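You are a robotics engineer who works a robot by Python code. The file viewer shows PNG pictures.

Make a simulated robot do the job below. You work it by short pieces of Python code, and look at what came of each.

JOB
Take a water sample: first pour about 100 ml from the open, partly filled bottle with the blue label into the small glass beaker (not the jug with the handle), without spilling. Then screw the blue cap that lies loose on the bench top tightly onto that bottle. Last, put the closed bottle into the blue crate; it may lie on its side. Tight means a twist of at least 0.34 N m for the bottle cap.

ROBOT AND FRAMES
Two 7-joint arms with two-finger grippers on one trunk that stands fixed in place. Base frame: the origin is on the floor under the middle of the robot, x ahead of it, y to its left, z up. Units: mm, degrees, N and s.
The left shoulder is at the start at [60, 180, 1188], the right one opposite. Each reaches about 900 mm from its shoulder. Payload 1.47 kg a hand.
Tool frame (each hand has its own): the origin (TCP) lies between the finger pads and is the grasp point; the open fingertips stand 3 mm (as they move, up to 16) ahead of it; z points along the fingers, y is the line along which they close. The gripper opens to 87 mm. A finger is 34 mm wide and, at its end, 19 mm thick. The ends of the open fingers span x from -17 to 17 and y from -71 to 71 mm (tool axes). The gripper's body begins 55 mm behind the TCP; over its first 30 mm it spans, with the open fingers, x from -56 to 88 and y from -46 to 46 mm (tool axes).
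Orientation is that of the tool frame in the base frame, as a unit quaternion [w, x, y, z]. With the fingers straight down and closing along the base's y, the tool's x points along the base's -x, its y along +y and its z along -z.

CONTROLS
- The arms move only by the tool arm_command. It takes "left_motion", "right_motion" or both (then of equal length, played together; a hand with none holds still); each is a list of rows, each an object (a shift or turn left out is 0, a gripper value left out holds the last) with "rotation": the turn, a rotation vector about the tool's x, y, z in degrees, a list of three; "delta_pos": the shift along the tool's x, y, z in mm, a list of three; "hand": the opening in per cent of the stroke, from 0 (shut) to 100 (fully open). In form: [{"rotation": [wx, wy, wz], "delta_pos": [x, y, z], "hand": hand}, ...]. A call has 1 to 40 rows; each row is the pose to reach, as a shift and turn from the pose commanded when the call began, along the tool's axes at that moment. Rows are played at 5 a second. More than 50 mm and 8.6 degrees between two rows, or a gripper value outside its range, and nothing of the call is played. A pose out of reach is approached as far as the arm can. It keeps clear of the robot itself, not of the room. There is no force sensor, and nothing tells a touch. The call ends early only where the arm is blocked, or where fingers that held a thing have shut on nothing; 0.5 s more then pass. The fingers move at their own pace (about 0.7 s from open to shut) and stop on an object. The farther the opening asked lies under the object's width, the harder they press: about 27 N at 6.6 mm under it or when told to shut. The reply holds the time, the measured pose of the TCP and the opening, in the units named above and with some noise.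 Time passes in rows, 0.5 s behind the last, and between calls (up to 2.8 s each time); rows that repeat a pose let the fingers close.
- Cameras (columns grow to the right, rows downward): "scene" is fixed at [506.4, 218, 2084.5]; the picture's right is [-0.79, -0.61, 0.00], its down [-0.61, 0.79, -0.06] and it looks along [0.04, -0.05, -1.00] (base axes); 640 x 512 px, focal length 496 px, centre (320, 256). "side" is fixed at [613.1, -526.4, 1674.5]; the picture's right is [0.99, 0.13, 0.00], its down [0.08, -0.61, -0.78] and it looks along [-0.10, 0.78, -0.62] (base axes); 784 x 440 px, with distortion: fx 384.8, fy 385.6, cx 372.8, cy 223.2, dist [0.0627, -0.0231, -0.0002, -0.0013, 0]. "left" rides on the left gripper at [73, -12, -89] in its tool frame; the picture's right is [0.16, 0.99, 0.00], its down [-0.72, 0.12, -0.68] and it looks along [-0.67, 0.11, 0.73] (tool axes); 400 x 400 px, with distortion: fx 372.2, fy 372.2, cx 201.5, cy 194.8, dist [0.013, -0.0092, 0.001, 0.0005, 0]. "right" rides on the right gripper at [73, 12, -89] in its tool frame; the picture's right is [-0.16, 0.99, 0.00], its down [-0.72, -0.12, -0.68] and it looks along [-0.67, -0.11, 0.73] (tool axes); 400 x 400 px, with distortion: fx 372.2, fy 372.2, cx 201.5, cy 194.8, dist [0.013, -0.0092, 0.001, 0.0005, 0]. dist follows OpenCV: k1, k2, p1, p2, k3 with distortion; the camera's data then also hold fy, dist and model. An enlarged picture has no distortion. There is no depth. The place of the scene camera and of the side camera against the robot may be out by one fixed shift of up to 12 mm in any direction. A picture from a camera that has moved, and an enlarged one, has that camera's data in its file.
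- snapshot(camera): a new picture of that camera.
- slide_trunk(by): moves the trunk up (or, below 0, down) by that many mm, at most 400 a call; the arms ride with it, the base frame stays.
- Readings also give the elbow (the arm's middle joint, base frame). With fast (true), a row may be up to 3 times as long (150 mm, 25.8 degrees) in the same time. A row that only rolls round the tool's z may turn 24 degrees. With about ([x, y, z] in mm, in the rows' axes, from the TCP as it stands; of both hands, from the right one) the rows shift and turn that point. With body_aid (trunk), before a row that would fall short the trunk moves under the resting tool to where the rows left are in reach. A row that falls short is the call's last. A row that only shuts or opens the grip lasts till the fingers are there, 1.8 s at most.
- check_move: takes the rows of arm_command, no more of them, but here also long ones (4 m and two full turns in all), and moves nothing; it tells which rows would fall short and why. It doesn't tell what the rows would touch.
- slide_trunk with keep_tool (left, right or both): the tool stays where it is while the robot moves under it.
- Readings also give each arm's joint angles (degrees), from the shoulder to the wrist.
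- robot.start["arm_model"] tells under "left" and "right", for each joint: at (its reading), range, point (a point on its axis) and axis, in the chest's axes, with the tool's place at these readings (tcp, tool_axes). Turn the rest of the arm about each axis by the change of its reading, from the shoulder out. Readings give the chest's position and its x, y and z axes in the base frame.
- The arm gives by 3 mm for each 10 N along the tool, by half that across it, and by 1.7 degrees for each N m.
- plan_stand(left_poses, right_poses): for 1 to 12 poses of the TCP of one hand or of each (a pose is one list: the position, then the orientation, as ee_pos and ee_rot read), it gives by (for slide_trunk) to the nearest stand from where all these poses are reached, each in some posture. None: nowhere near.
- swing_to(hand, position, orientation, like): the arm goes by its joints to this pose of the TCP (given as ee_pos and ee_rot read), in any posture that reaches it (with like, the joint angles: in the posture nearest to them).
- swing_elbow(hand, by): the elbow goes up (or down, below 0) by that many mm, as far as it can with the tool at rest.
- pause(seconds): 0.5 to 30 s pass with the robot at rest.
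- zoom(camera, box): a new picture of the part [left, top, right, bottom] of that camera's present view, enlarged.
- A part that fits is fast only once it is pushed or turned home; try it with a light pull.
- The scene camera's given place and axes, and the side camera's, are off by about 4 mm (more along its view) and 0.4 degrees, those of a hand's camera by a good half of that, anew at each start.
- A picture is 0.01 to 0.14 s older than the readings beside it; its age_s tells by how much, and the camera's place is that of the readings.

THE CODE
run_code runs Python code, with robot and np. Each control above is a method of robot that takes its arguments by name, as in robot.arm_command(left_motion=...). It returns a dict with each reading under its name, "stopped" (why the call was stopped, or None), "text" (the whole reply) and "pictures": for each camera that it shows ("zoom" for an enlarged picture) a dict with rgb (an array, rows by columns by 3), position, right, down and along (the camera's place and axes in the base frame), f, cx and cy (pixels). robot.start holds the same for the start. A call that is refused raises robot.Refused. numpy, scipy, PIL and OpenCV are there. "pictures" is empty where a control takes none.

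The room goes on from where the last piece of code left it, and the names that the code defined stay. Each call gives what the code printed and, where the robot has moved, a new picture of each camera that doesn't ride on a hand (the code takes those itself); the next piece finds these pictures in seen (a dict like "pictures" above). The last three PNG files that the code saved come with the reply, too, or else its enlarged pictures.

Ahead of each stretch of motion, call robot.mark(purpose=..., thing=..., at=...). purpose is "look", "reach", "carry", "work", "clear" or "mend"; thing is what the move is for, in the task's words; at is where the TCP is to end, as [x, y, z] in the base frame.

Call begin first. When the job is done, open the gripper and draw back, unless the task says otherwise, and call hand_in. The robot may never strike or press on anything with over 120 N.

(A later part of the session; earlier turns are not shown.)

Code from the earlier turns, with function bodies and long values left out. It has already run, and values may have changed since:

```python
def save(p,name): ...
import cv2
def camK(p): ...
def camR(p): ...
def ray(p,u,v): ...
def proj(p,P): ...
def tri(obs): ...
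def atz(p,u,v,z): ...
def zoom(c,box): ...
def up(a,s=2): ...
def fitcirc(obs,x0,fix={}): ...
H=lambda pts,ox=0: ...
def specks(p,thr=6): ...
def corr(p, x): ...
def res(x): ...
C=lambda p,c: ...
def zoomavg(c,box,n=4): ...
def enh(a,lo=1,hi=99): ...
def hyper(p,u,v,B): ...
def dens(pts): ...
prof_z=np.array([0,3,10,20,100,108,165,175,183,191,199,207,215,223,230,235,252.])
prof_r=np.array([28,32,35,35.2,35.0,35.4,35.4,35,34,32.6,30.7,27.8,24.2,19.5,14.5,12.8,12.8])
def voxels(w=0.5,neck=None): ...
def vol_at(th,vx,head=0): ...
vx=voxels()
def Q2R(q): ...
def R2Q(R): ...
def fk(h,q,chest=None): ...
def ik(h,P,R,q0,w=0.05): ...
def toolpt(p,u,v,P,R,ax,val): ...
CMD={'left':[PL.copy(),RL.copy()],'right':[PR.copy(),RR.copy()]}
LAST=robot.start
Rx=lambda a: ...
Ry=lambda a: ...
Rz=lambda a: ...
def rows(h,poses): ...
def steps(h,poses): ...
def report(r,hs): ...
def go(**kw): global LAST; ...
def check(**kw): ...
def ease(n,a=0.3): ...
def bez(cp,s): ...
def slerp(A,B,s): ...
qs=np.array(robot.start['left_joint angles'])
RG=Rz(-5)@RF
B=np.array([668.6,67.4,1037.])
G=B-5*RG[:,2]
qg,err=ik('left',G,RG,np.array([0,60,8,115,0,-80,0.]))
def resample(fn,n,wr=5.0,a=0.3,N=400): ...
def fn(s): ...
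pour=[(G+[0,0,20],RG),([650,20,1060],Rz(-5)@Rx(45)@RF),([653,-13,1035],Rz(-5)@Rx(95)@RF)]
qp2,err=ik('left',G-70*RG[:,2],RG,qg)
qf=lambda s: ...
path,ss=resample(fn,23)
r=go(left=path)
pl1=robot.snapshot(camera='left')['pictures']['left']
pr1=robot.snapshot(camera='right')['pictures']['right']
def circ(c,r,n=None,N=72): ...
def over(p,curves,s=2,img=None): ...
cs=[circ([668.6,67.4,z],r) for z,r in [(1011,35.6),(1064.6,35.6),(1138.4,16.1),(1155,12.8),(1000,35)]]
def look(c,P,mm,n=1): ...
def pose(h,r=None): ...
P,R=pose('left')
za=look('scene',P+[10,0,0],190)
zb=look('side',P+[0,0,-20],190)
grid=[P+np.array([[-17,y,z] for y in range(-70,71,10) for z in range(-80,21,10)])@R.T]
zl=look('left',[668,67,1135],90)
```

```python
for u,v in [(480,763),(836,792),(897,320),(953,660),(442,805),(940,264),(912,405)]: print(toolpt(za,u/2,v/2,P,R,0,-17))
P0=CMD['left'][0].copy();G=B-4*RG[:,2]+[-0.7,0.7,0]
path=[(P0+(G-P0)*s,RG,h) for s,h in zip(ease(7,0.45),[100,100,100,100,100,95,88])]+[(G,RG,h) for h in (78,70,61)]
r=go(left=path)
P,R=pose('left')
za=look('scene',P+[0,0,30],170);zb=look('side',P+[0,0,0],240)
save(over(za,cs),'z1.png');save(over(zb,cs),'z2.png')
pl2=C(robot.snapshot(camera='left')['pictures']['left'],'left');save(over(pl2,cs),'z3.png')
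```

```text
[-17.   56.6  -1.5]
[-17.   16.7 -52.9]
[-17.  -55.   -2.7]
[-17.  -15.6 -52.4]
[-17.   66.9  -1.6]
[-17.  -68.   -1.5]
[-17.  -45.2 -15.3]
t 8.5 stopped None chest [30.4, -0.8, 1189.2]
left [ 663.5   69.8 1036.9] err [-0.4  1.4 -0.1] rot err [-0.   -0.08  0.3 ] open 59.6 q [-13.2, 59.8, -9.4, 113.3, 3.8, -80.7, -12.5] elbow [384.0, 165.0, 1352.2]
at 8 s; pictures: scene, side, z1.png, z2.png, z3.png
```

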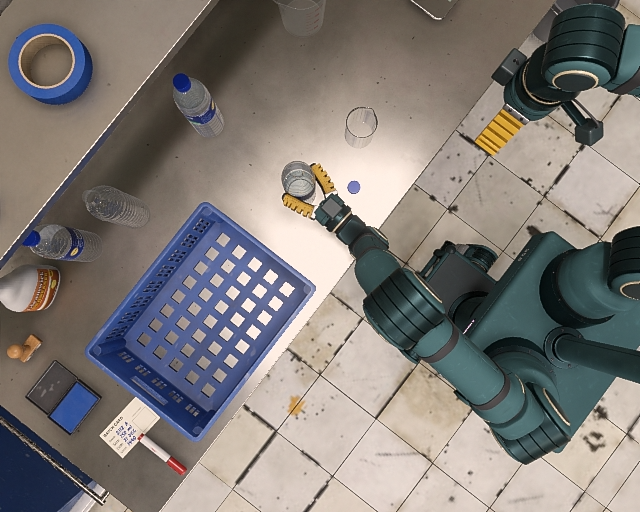

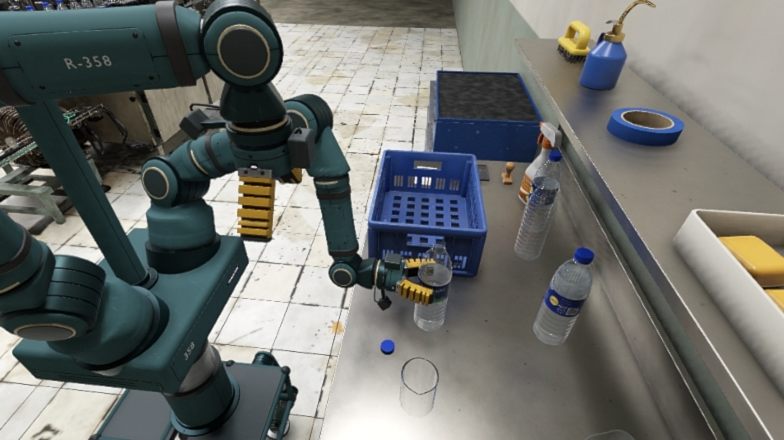

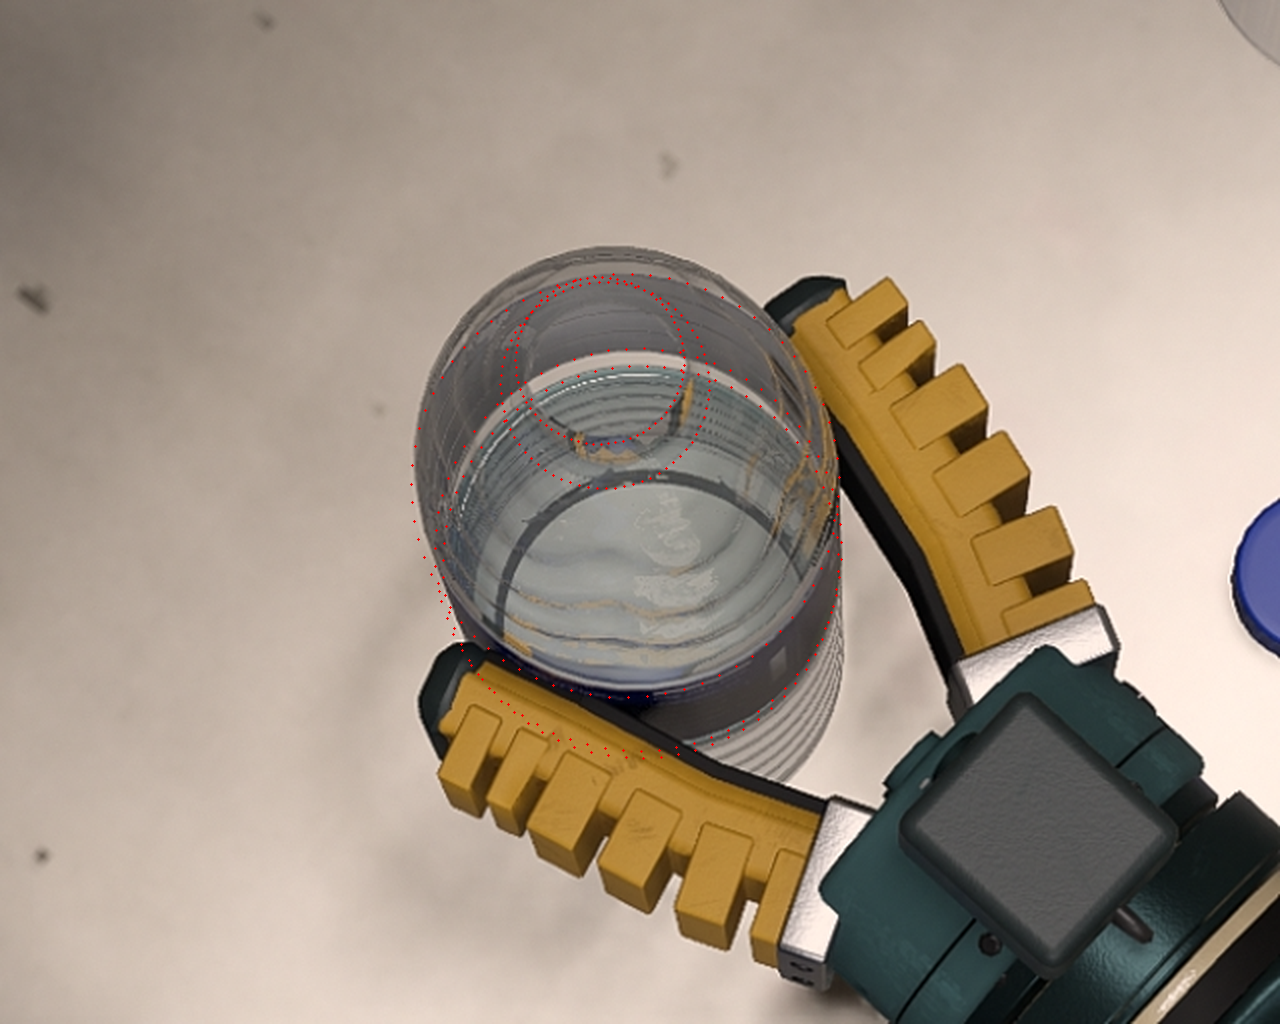

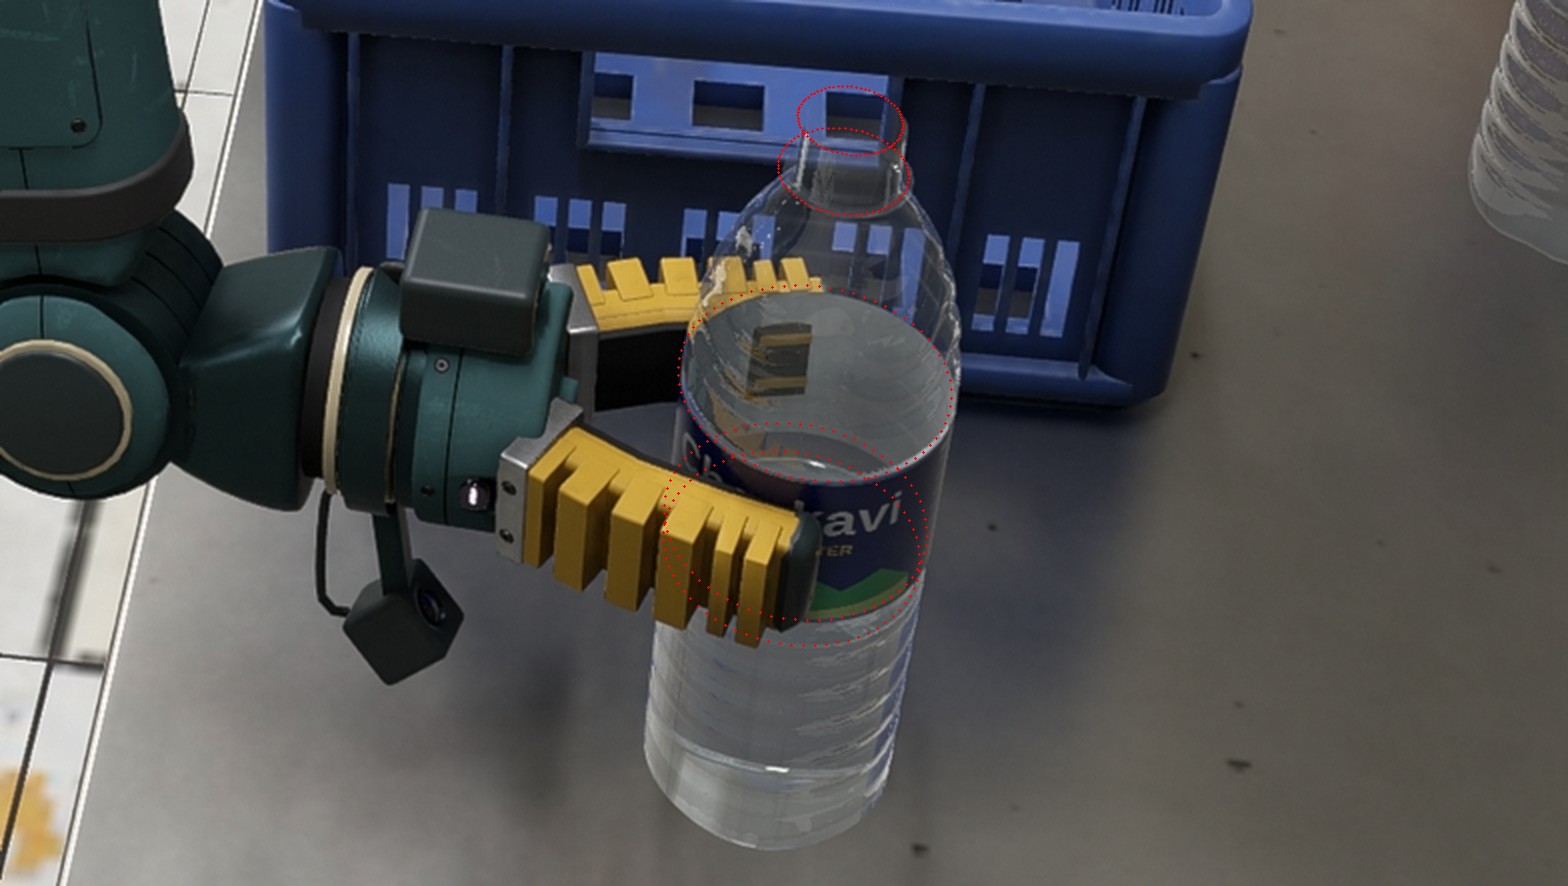

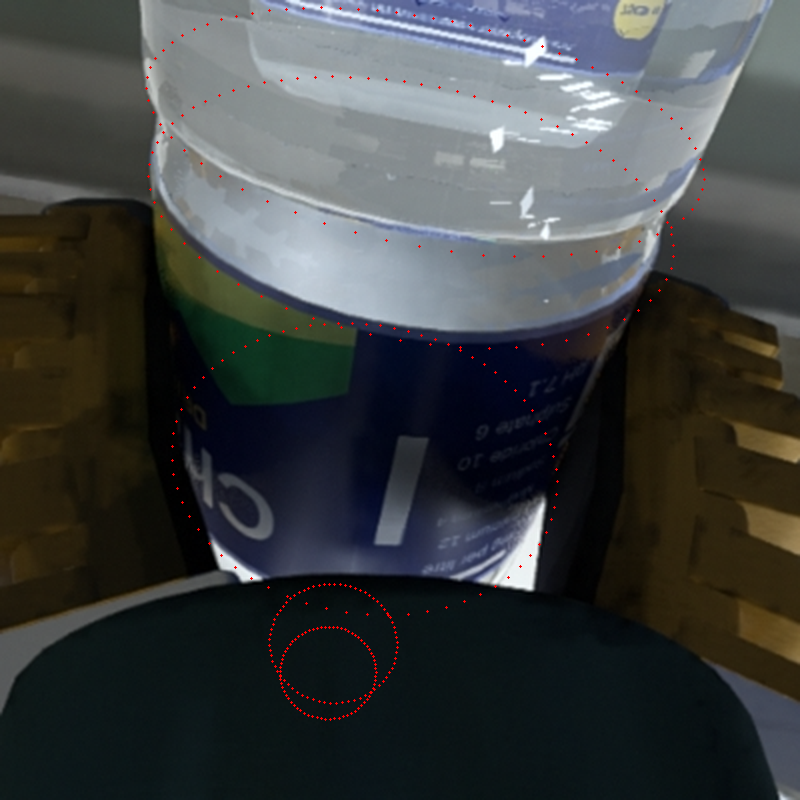

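```python
Pg,Rg=CMD['left'][0].copy(),CMD['left'][1].copy()
b_base=Rg.T@(np.array([668.6,67.2,903.2])-Pg);b_ax=Rg.T@np.array([0,0,1.]);print(b_base,b_ax)
lip_t=b_base+252*b_ax+np.array([0,-12.8,0])
K=np.array([648.3,-130.3]);pd=(Rz(-5)@[0,-1,0])[:2]
def Rp(th): return Rg@Rz(th)
def pourpose(th,lipz,back=11):
    R=Rp(th);L=np.r_[K-back*pd,lipz];return L-R@lip_t,R
def bottle_pts(P,R):
    return np.concatenate([circ(P+R@(b_base+z*b_ax),max(np.interp(z,prof_z,prof_r),16.1*(abs(z-235)<2)),R@b_ax,36) for z in np.arange(0,253,3.)])
rim=circ([*K,997],35)
from scipy.spatial.distance import cdist
Pe,Re=pourpose(75,1028);print(Pe,(Re@b_ax))
n=26;e=ease(n,0.4)
path=[]
for i,s in enumerate(e):
    th=75*np.r_[0,0,ease(n-2,0.45)][i]
    Pq=bez([Pg,Pg+[0,0,70],Pe+[3,25,45],Pe],s);path.append((Pq,Rp(th),56))
    bp=bottle_pts(Pq,Rp(th));print(round(th,1),Pq.round(),'lip',(Pq+Rp(th)@lip_t).round(),'floor',round(bp[:,2].min()-903,1),'rim',cdist(bp,rim).min().round(1),'cam',(Pq+Rp(th)@[102,-15,-95]).round())
print(steps('left',path));check(left=path+[pourpose(95,1018)])
```

```text
[133.8         -0.83556621   4.77577646] [-1.00000000e+00  0.00000000e+00 -2.22044605e-16]
[ 654.75947834   -1.67193512 1010.57853443] [-0.08418598 -0.96225019  0.25881905]
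0.0 [ 664.   68. 1038.] lip [ 667.   54. 1156.] floor 1.1 rim 128.6 cam [568.  62. 936.]
0.0 [ 664.   68. 1040.] lip [ 667.   54. 1159.] floor 3.5 rim 128.5 cam [568.  62. 938.]
0.3 [ 664.   68. 1044.] lip [ 667.   54. 1162.] floor 7.2 rim 128.6 cam [568.  62. 942.]
1.3 [ 664.   68. 1049.] lip [ 667.   51. 1167.] floor 11.5 rim 129.2 cam [568.  64. 947.]
3.0 [ 664.   67. 1054.] lip [ 667.   47. 1171.] floor 16.0 rim 130.0 cam [568.  66. 952.]
5.3 [ 664.   66. 1059.] lip [ 666.   41. 1176.] floor 20.5 rim 131.1 cam [568.  69. 956.]
8.1 [ 663.   64. 1064.] lip [ 665.   34. 1179.] floor 24.5 rim 132.2 cam [569.  72. 961.]
11.4 [ 663.   62. 1068.] lip [ 665.   25. 1181.] floor 27.8 rim 133.0 cam [569.  76. 965.]
15.2 [ 663.   59. 1070.] lip [ 664.   15. 1181.] floor 30.5 rim 132.6 cam [569.  79. 968.]
19.3 [ 662.   56. 1071.] lip [ 662.    3. 1178.] floor 32.5 rim 131.3 cam [569.  83. 970.]
23.7 [ 662.   52. 1071.] lip [ 661.   -9. 1174.] floor 34.0 rim 128.6 cam [569.  87. 972.]
28.2 [ 661.   47. 1070.] lip [ 660.  -21. 1167.] floor 35.0 rim 124.2 cam [569.  90. 973.]
32.9 [ 660.   43. 1067.] lip [ 659.  -33. 1159.] floor 35.9 rim 118.0 cam [570.  94. 973.]
37.5 [ 660.   38. 1063.] lip [ 657.  -45. 1149.] floor 36.5 rim 110.2 cam [570.  96. 973.]
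42.1 [ 659.   33. 1059.] lip [ 656.  -56. 1137.] floor 36.7 rim 100.9 cam [570.  98. 973.]
46.8 [ 659.   28. 1053.] lip [ 655.  -68. 1124.] floor 36.9 rim 90.6 cam [569. 100. 973.]
51.3 [ 658.   23. 1048.] lip [ 654.  -78. 1111.] floor 37.2 rim 79.6 cam [569. 101. 972.]
55.7 [ 657.   18. 1041.] lip [ 653.  -87. 1097.] floor 37.5 rim 68.3 cam [569. 102. 971.]
59.8 [ 657.   14. 1035.] lip [ 652.  -95. 1083.] floor 38.0 rim 57.1 cam [569. 102. 971.]
63.6 [ 656.   10. 1029.] lip [ 651. -102. 1070.] floor 38.6 rim 46.5 cam [569. 102. 970.]
66.9 [ 656.    6. 1024.] lip [ 651. -108. 1058.] floor 39.3 rim 37.1 cam [569. 102. 970.]
69.7 [ 655.    3. 1019.] lip [ 650. -112. 1047.] floor 39.8 rim 28.9 cam [569. 102. 970.]
72.0 [6.550e+02 1.000e+00 1.015e+03] lip [ 650. -115. 1039.] floor 40.3 rim 22.5 cam [569. 101. 970.]
73.7 [ 655.   -0. 1013.] lip [ 649. -118. 1033.] floor 40.7 rim 17.7 cam [568. 101. 970.]
74.7 [ 6.550e+02 -1.000e+00  1.011e+03] lip [ 649. -119. 1029.] floor 41.0 rim 14.8 cam [568. 101. 970.]
75.0 [ 655.   -2. 1011.] lip [ 649. -119. 1028.] floor 41.1 rim 13.9 cam [568. 101. 970.]
(np.float64(7.9), np.float64(4.6))
every row is in reach
at 8 s; pictures: scene, side
```

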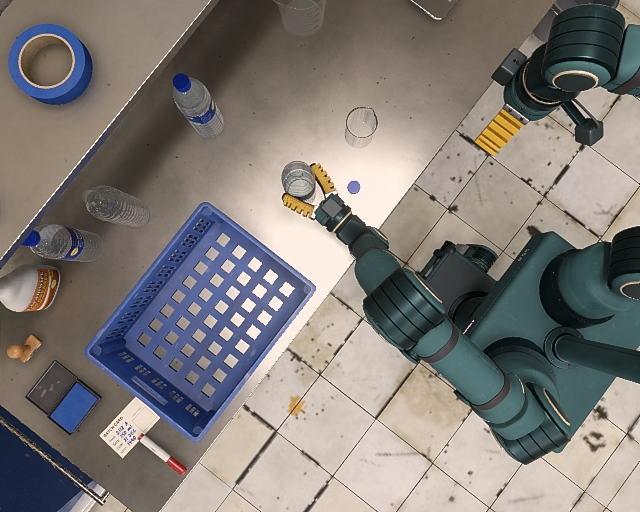

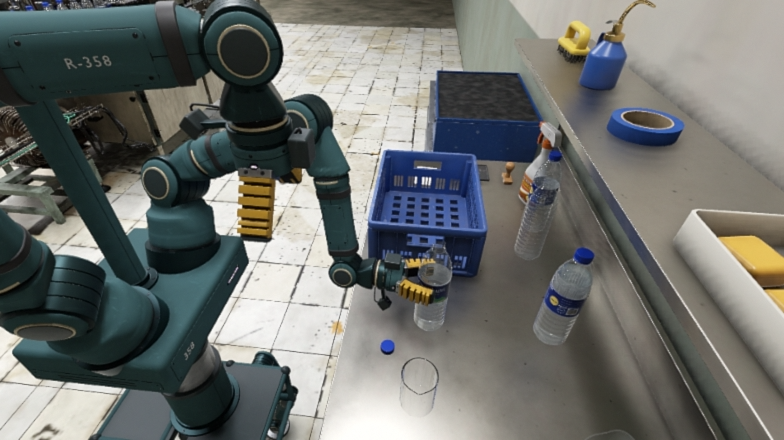

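```python
P1=np.array([661.,46,1069])
n=12;e=ease(n,0.45);et=np.r_[0,0,ease(n-2,0.5)]
path=[(bez([Pg,Pg+[0,0,32],P1],s),Rp(30*t),56) for s,t in zip(e,et)]
robot.mark(purpose='carry',thing='open bottle with the blue label',at=[float(v) for v in Pe])
r=go(left=path)
def bcurves(P,R): return [circ(P+R@(b_base+z*b_ax),rr,R@b_ax) for z,rr in [(107.8,35.6),(161.4,35.6),(235.2,16.1),(252,12.8),(8,35)]]
P,R=CMD['left']
za=look('scene',P,280);zb=look('side',P,260)
save(over(za,bcurves(P,R)),'z1.png');save(over(zb,bcurves(P,R)),'z2.png')
pl3=C(robot.snapshot(camera='left')['pictures']['left'],'left');save(up(np.hstack([pl2['rgb'],pl3['rgb']])),'z3.png')
```

```text
t 11.2 stopped None chest [30.7, -1.1, 1188.8]
left [ 661.2   45.8 1068.6] err [ 0.2 -0.2 -0.4] rot err [-0.14 -0.11  0.1 ] open 59.6 q [-25.3, 58.1, -18.3, 114.5, 10.0, -77.0, -36.0] elbow [362.1, 116.4, 1386.1]
at 11 s; pictures: scene, side, z1.png, z2.png, z3.png
```

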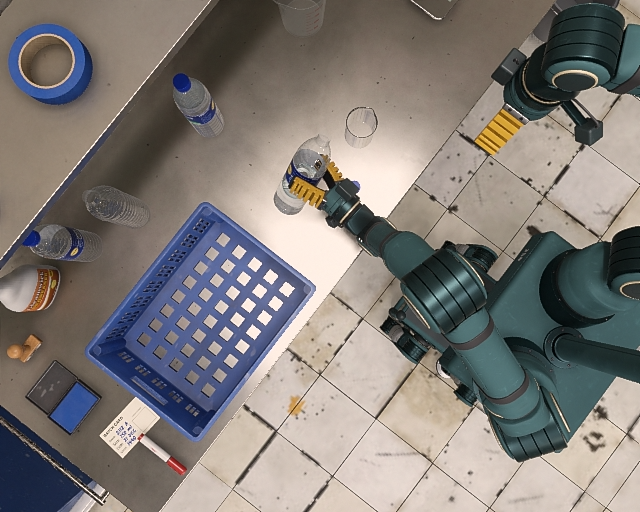

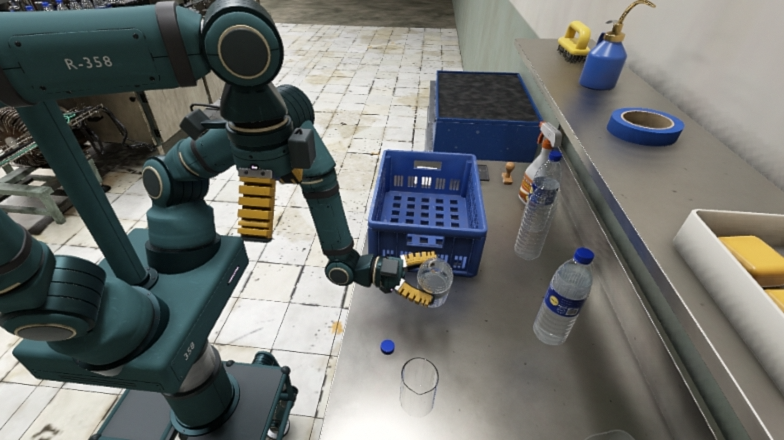

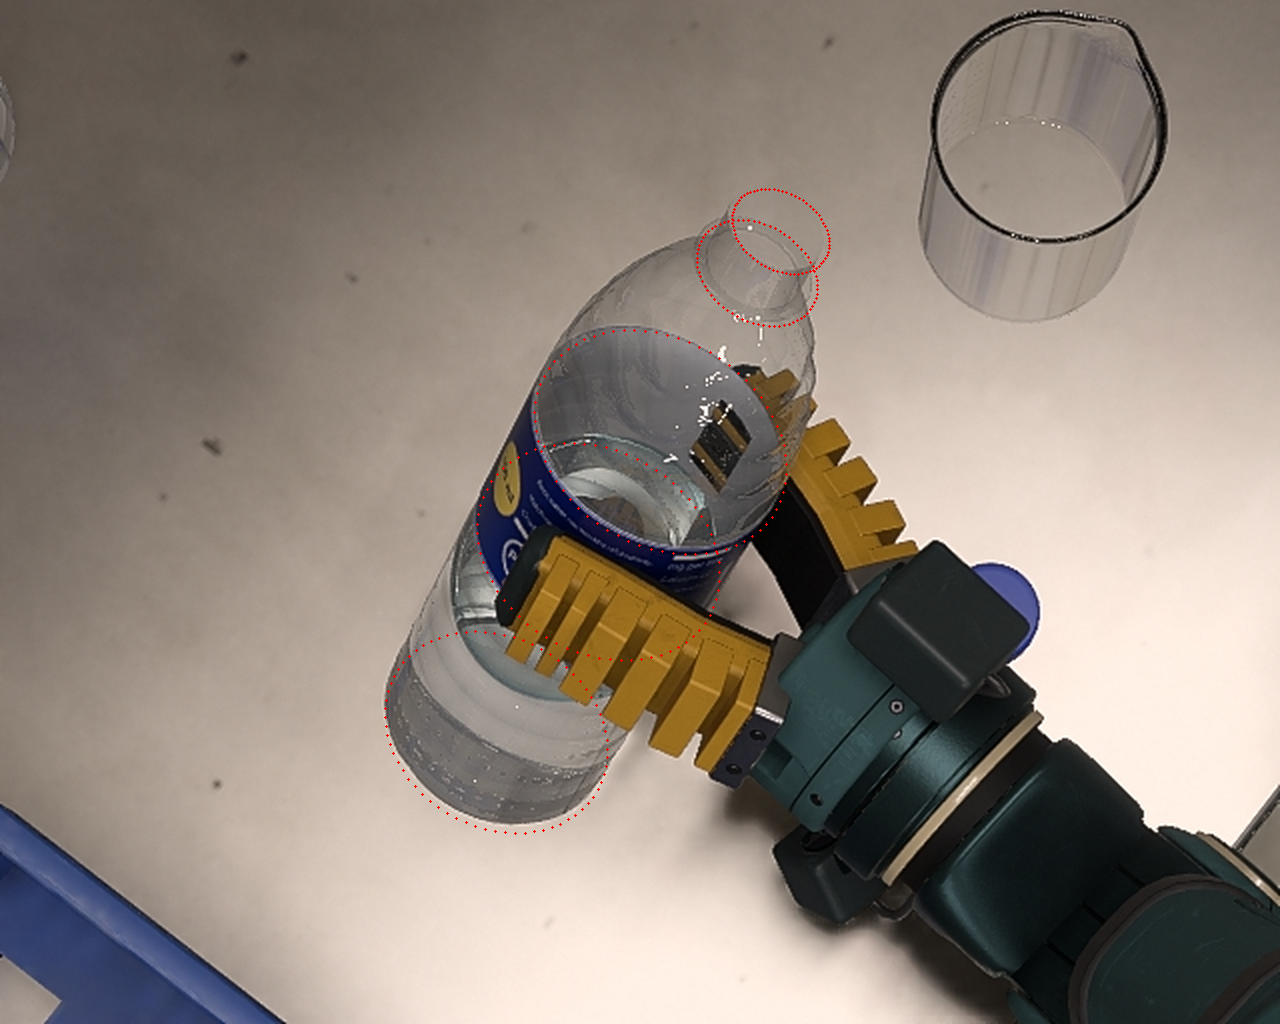

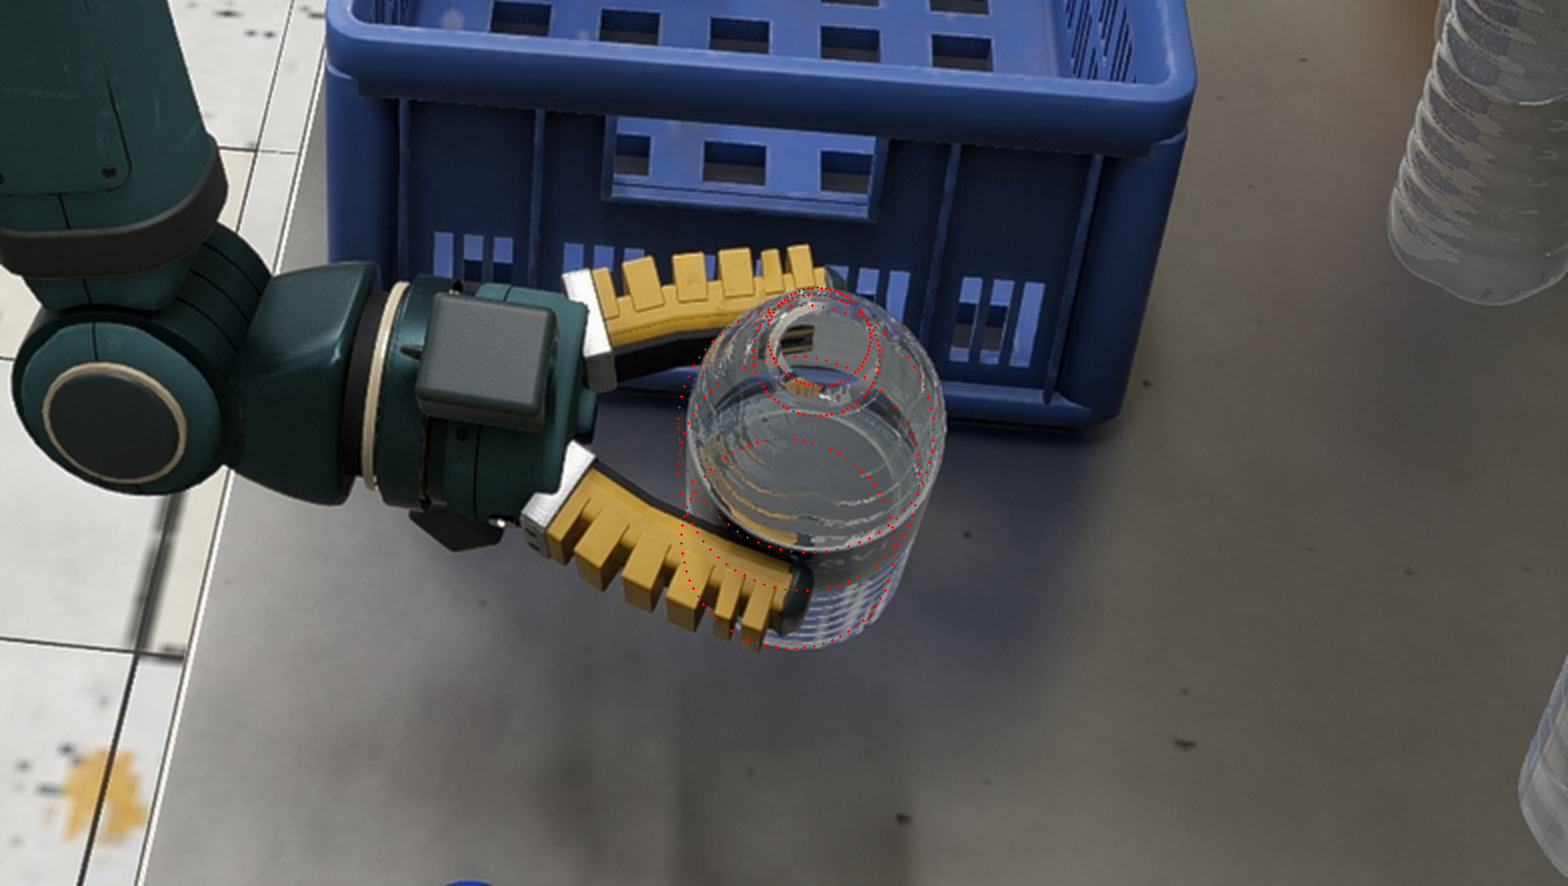

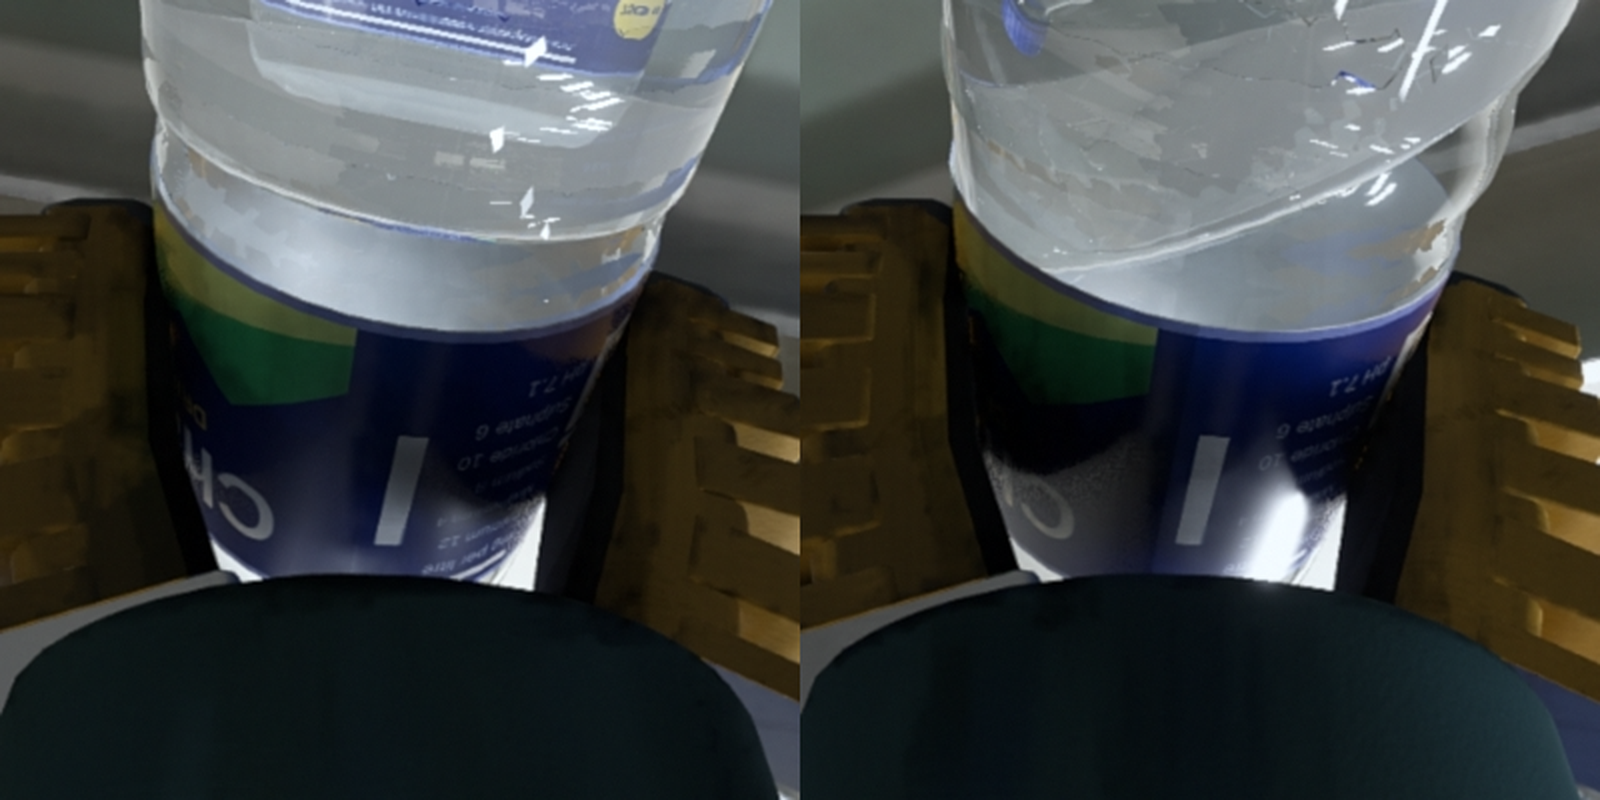

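```python
Pe,Re=pourpose(76,1028)
n=15;e=ease(n,0.5)
path=[(bez([P1,(P1+Pe)/2+[0,-8,6],Pe],s),Rp(30+46*s),56) for s in e]
print(min(cdist(bottle_pts(*p[:2]),rim).min() for p in path),min(bottle_pts(*p[:2])[:,2].min() for p in path),steps('left',path))
r=go(left=path)
def pourlook(ov=True):
    global za,zb,zr
    P,R=CMD['left'];c=bcurves(P,R)[2:4] if ov else []
    zr=look('right',[648,-112,975],160);zb=look('side',[648,-125,975],150);za=look('scene',[648,-100,1000],150)
    save(over(zr,c),'z1.png');save(over(zb,c),'z2.png');save(over(za,c),'z3.png')
pourlook()
```

```text
14.509671423333913 937.4393368732809 (np.float64(7.7), np.float64(4.8))
t 14.5 stopped None chest [30.7, -0.8, 1188.8]
left [ 6.5630e+02 -1.0000e-01  1.0127e+03] err [1.5 1.3 0.1] rot err [ 0.03  0.1  -0.27] open 59.6 q [-38.6, 72.6, -29.1, 108.8, 21.0, -76.5, -70.7] elbow [348.6, 9.0, 1334.9]
at 15 s; pictures: scene, side, z1.png, z2.png, z3.png
```

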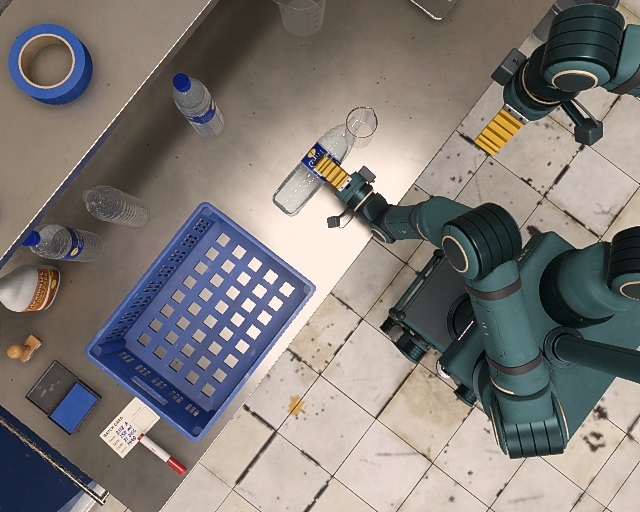

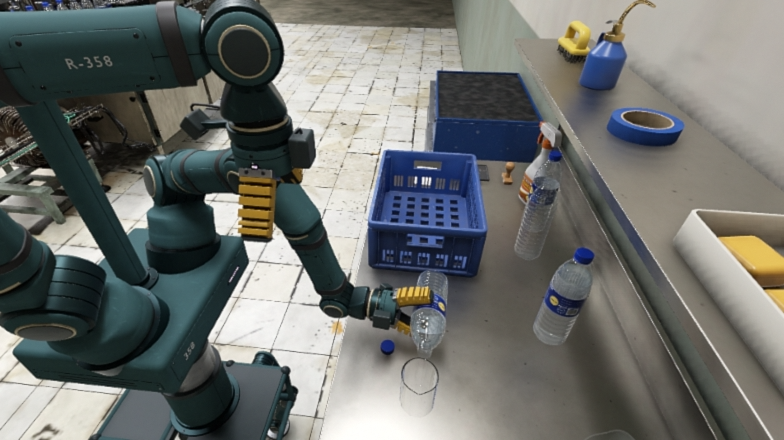

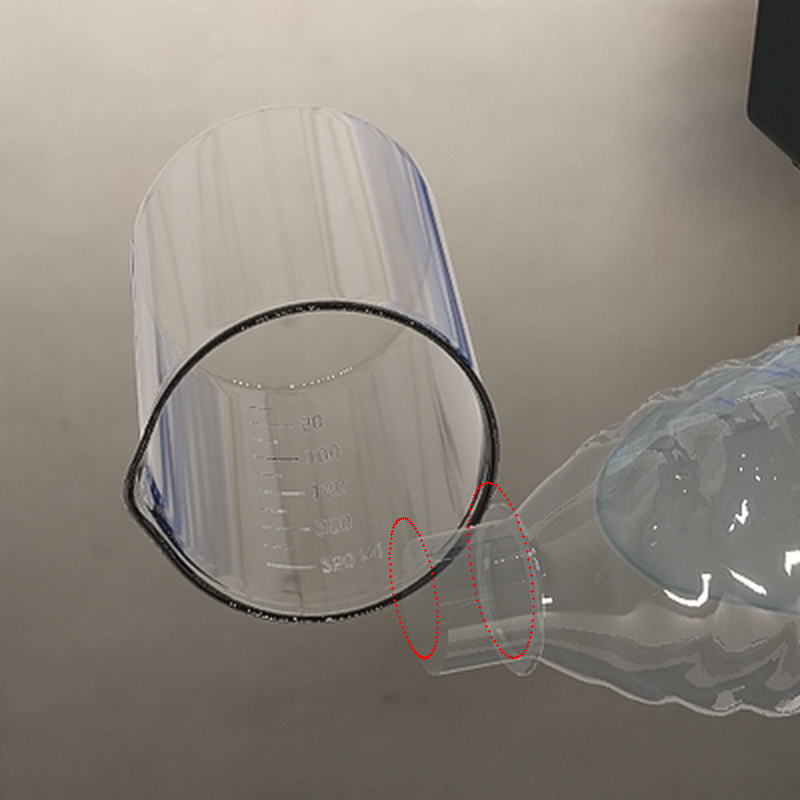

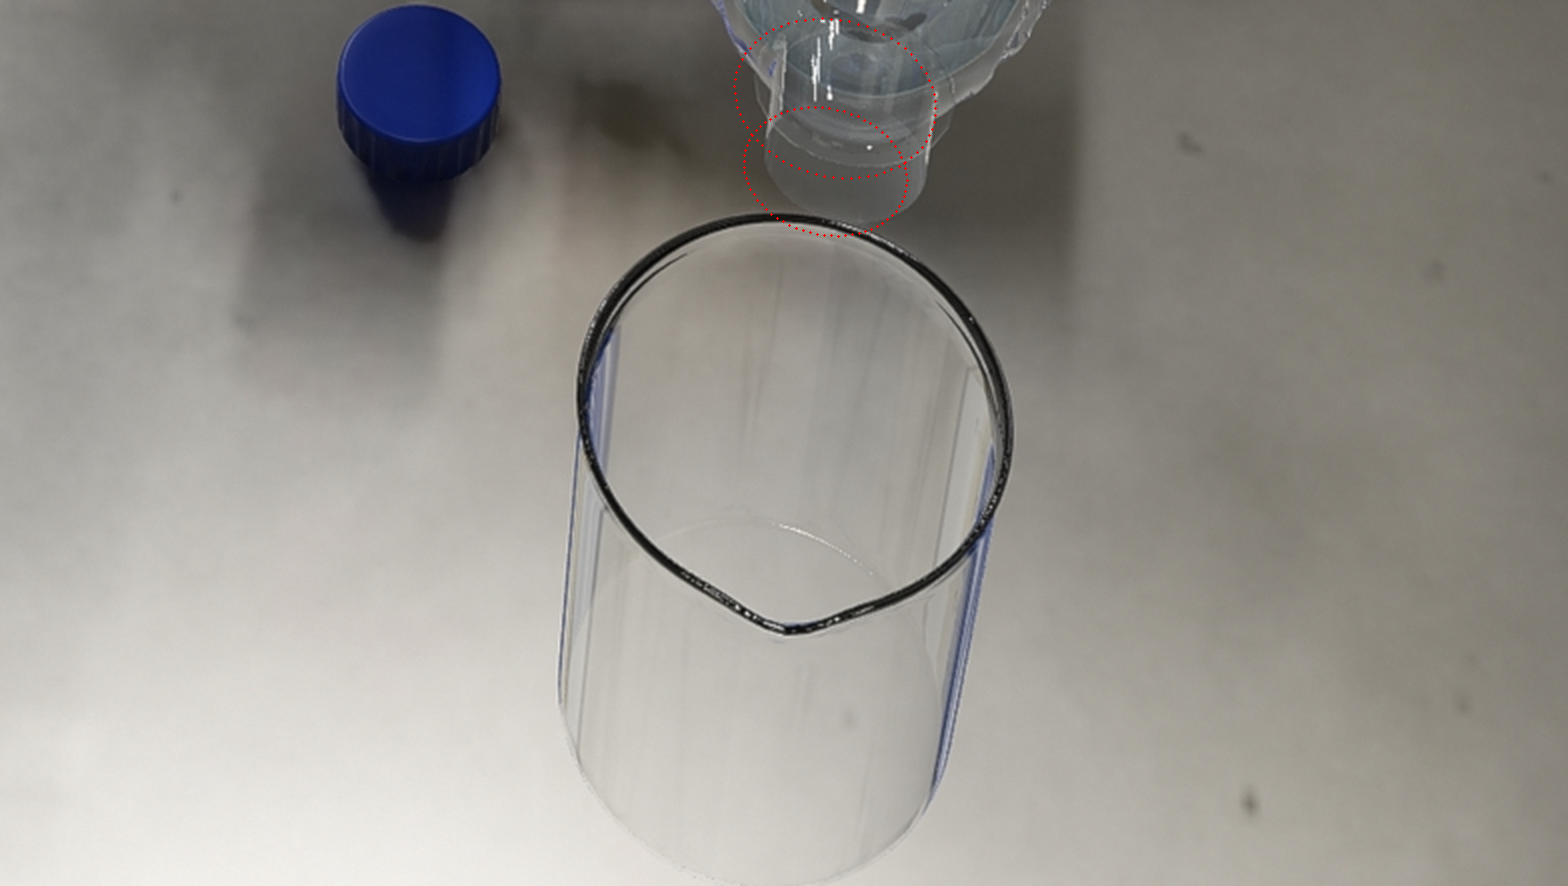

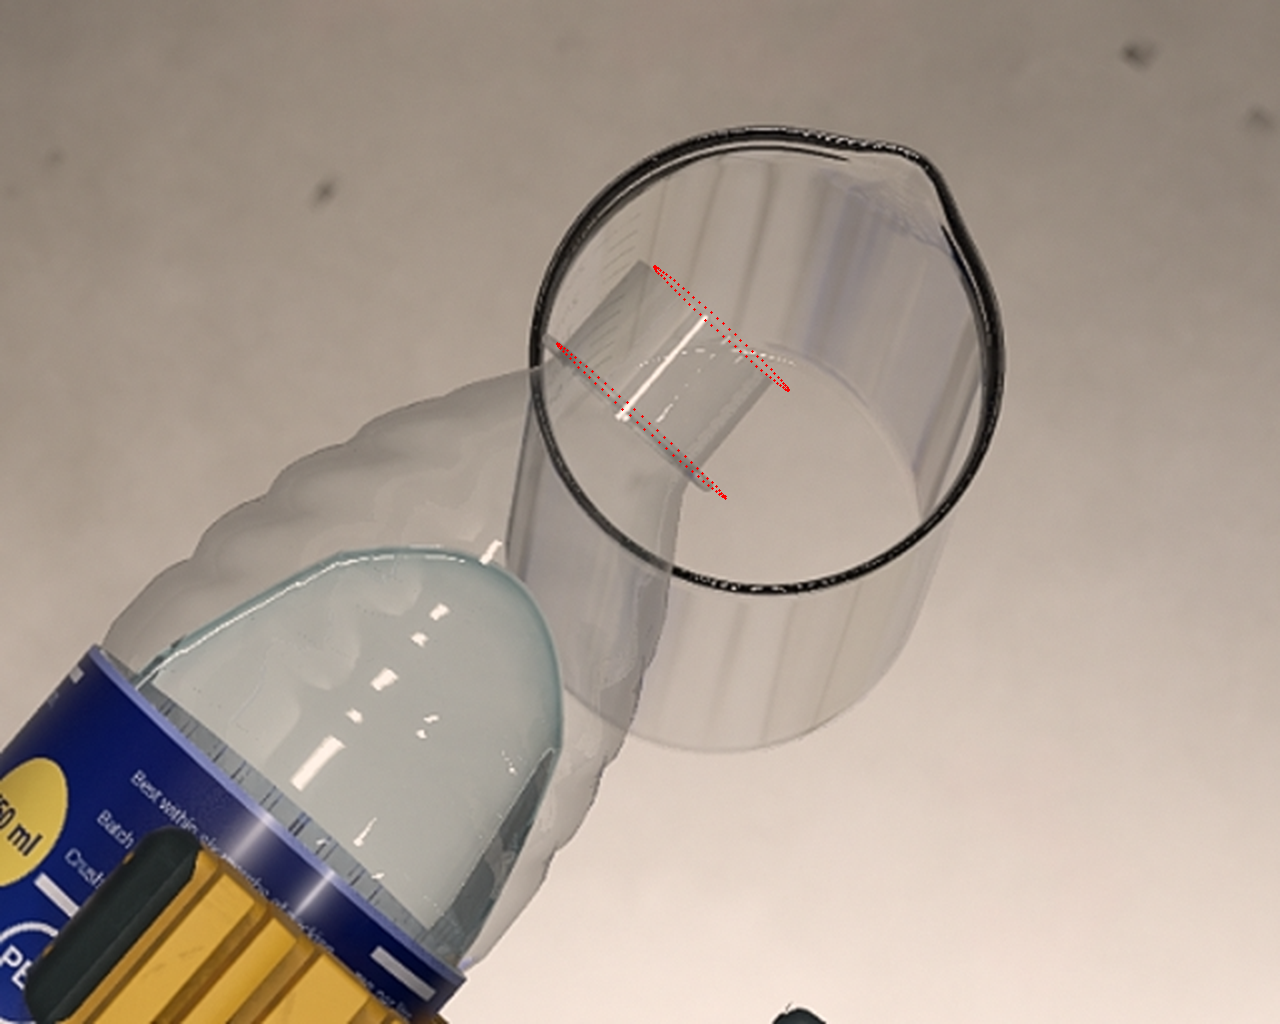

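```python
print([(h,round(vol_at(76,vx,h))) for h in (-18,-20,-22,-24)])
front=tri([(za,515/2,580/2),(zr,599/2,505/2)]);print(front)
Kt=K.copy();K=Kt+[-3,-1.5]
TH=76;LZ=1028
def tilt(th,n,lz=None,hold=0,a=0.5):
    global TH,LZ
    lz=LZ if lz is None else lz
    path=[(*pourpose(TH+(th-TH)*s,LZ+(lz-LZ)*s),56) for s in ease(n,a)]
    TH,LZ=th,lz
    return go(left=path+path[-1:]*hold)
robot.mark(purpose='work',thing='pour about 100 ml from the bottle into the small glass beaker',at=[float(v) for v in pourpose(89,1016)[0]])
tilt(85,10,1016)
pourlook(False)
```

```text
[(-18, 460), (-20, 434), (-22, 407), (-24, 382)]
(array([ 654.9,  -78. , 1012. ]), [0.5, 0.5])
t 17.0 stopped None chest [30.7, -0.9, 1188.8]
left [ 652.    -2.  1019.9] err [ 0.1 -0.1  0.6] rot err [ 0.01 -0.05  0.01] open 59.6 q [-41.6, 73.0, -31.8, 109.9, 22.5, -75.6, -77.2] elbow [341.7, -1.8, 1334.1]
at 18 s; pictures: scene, side, z1.png, z2.png, z3.png
```

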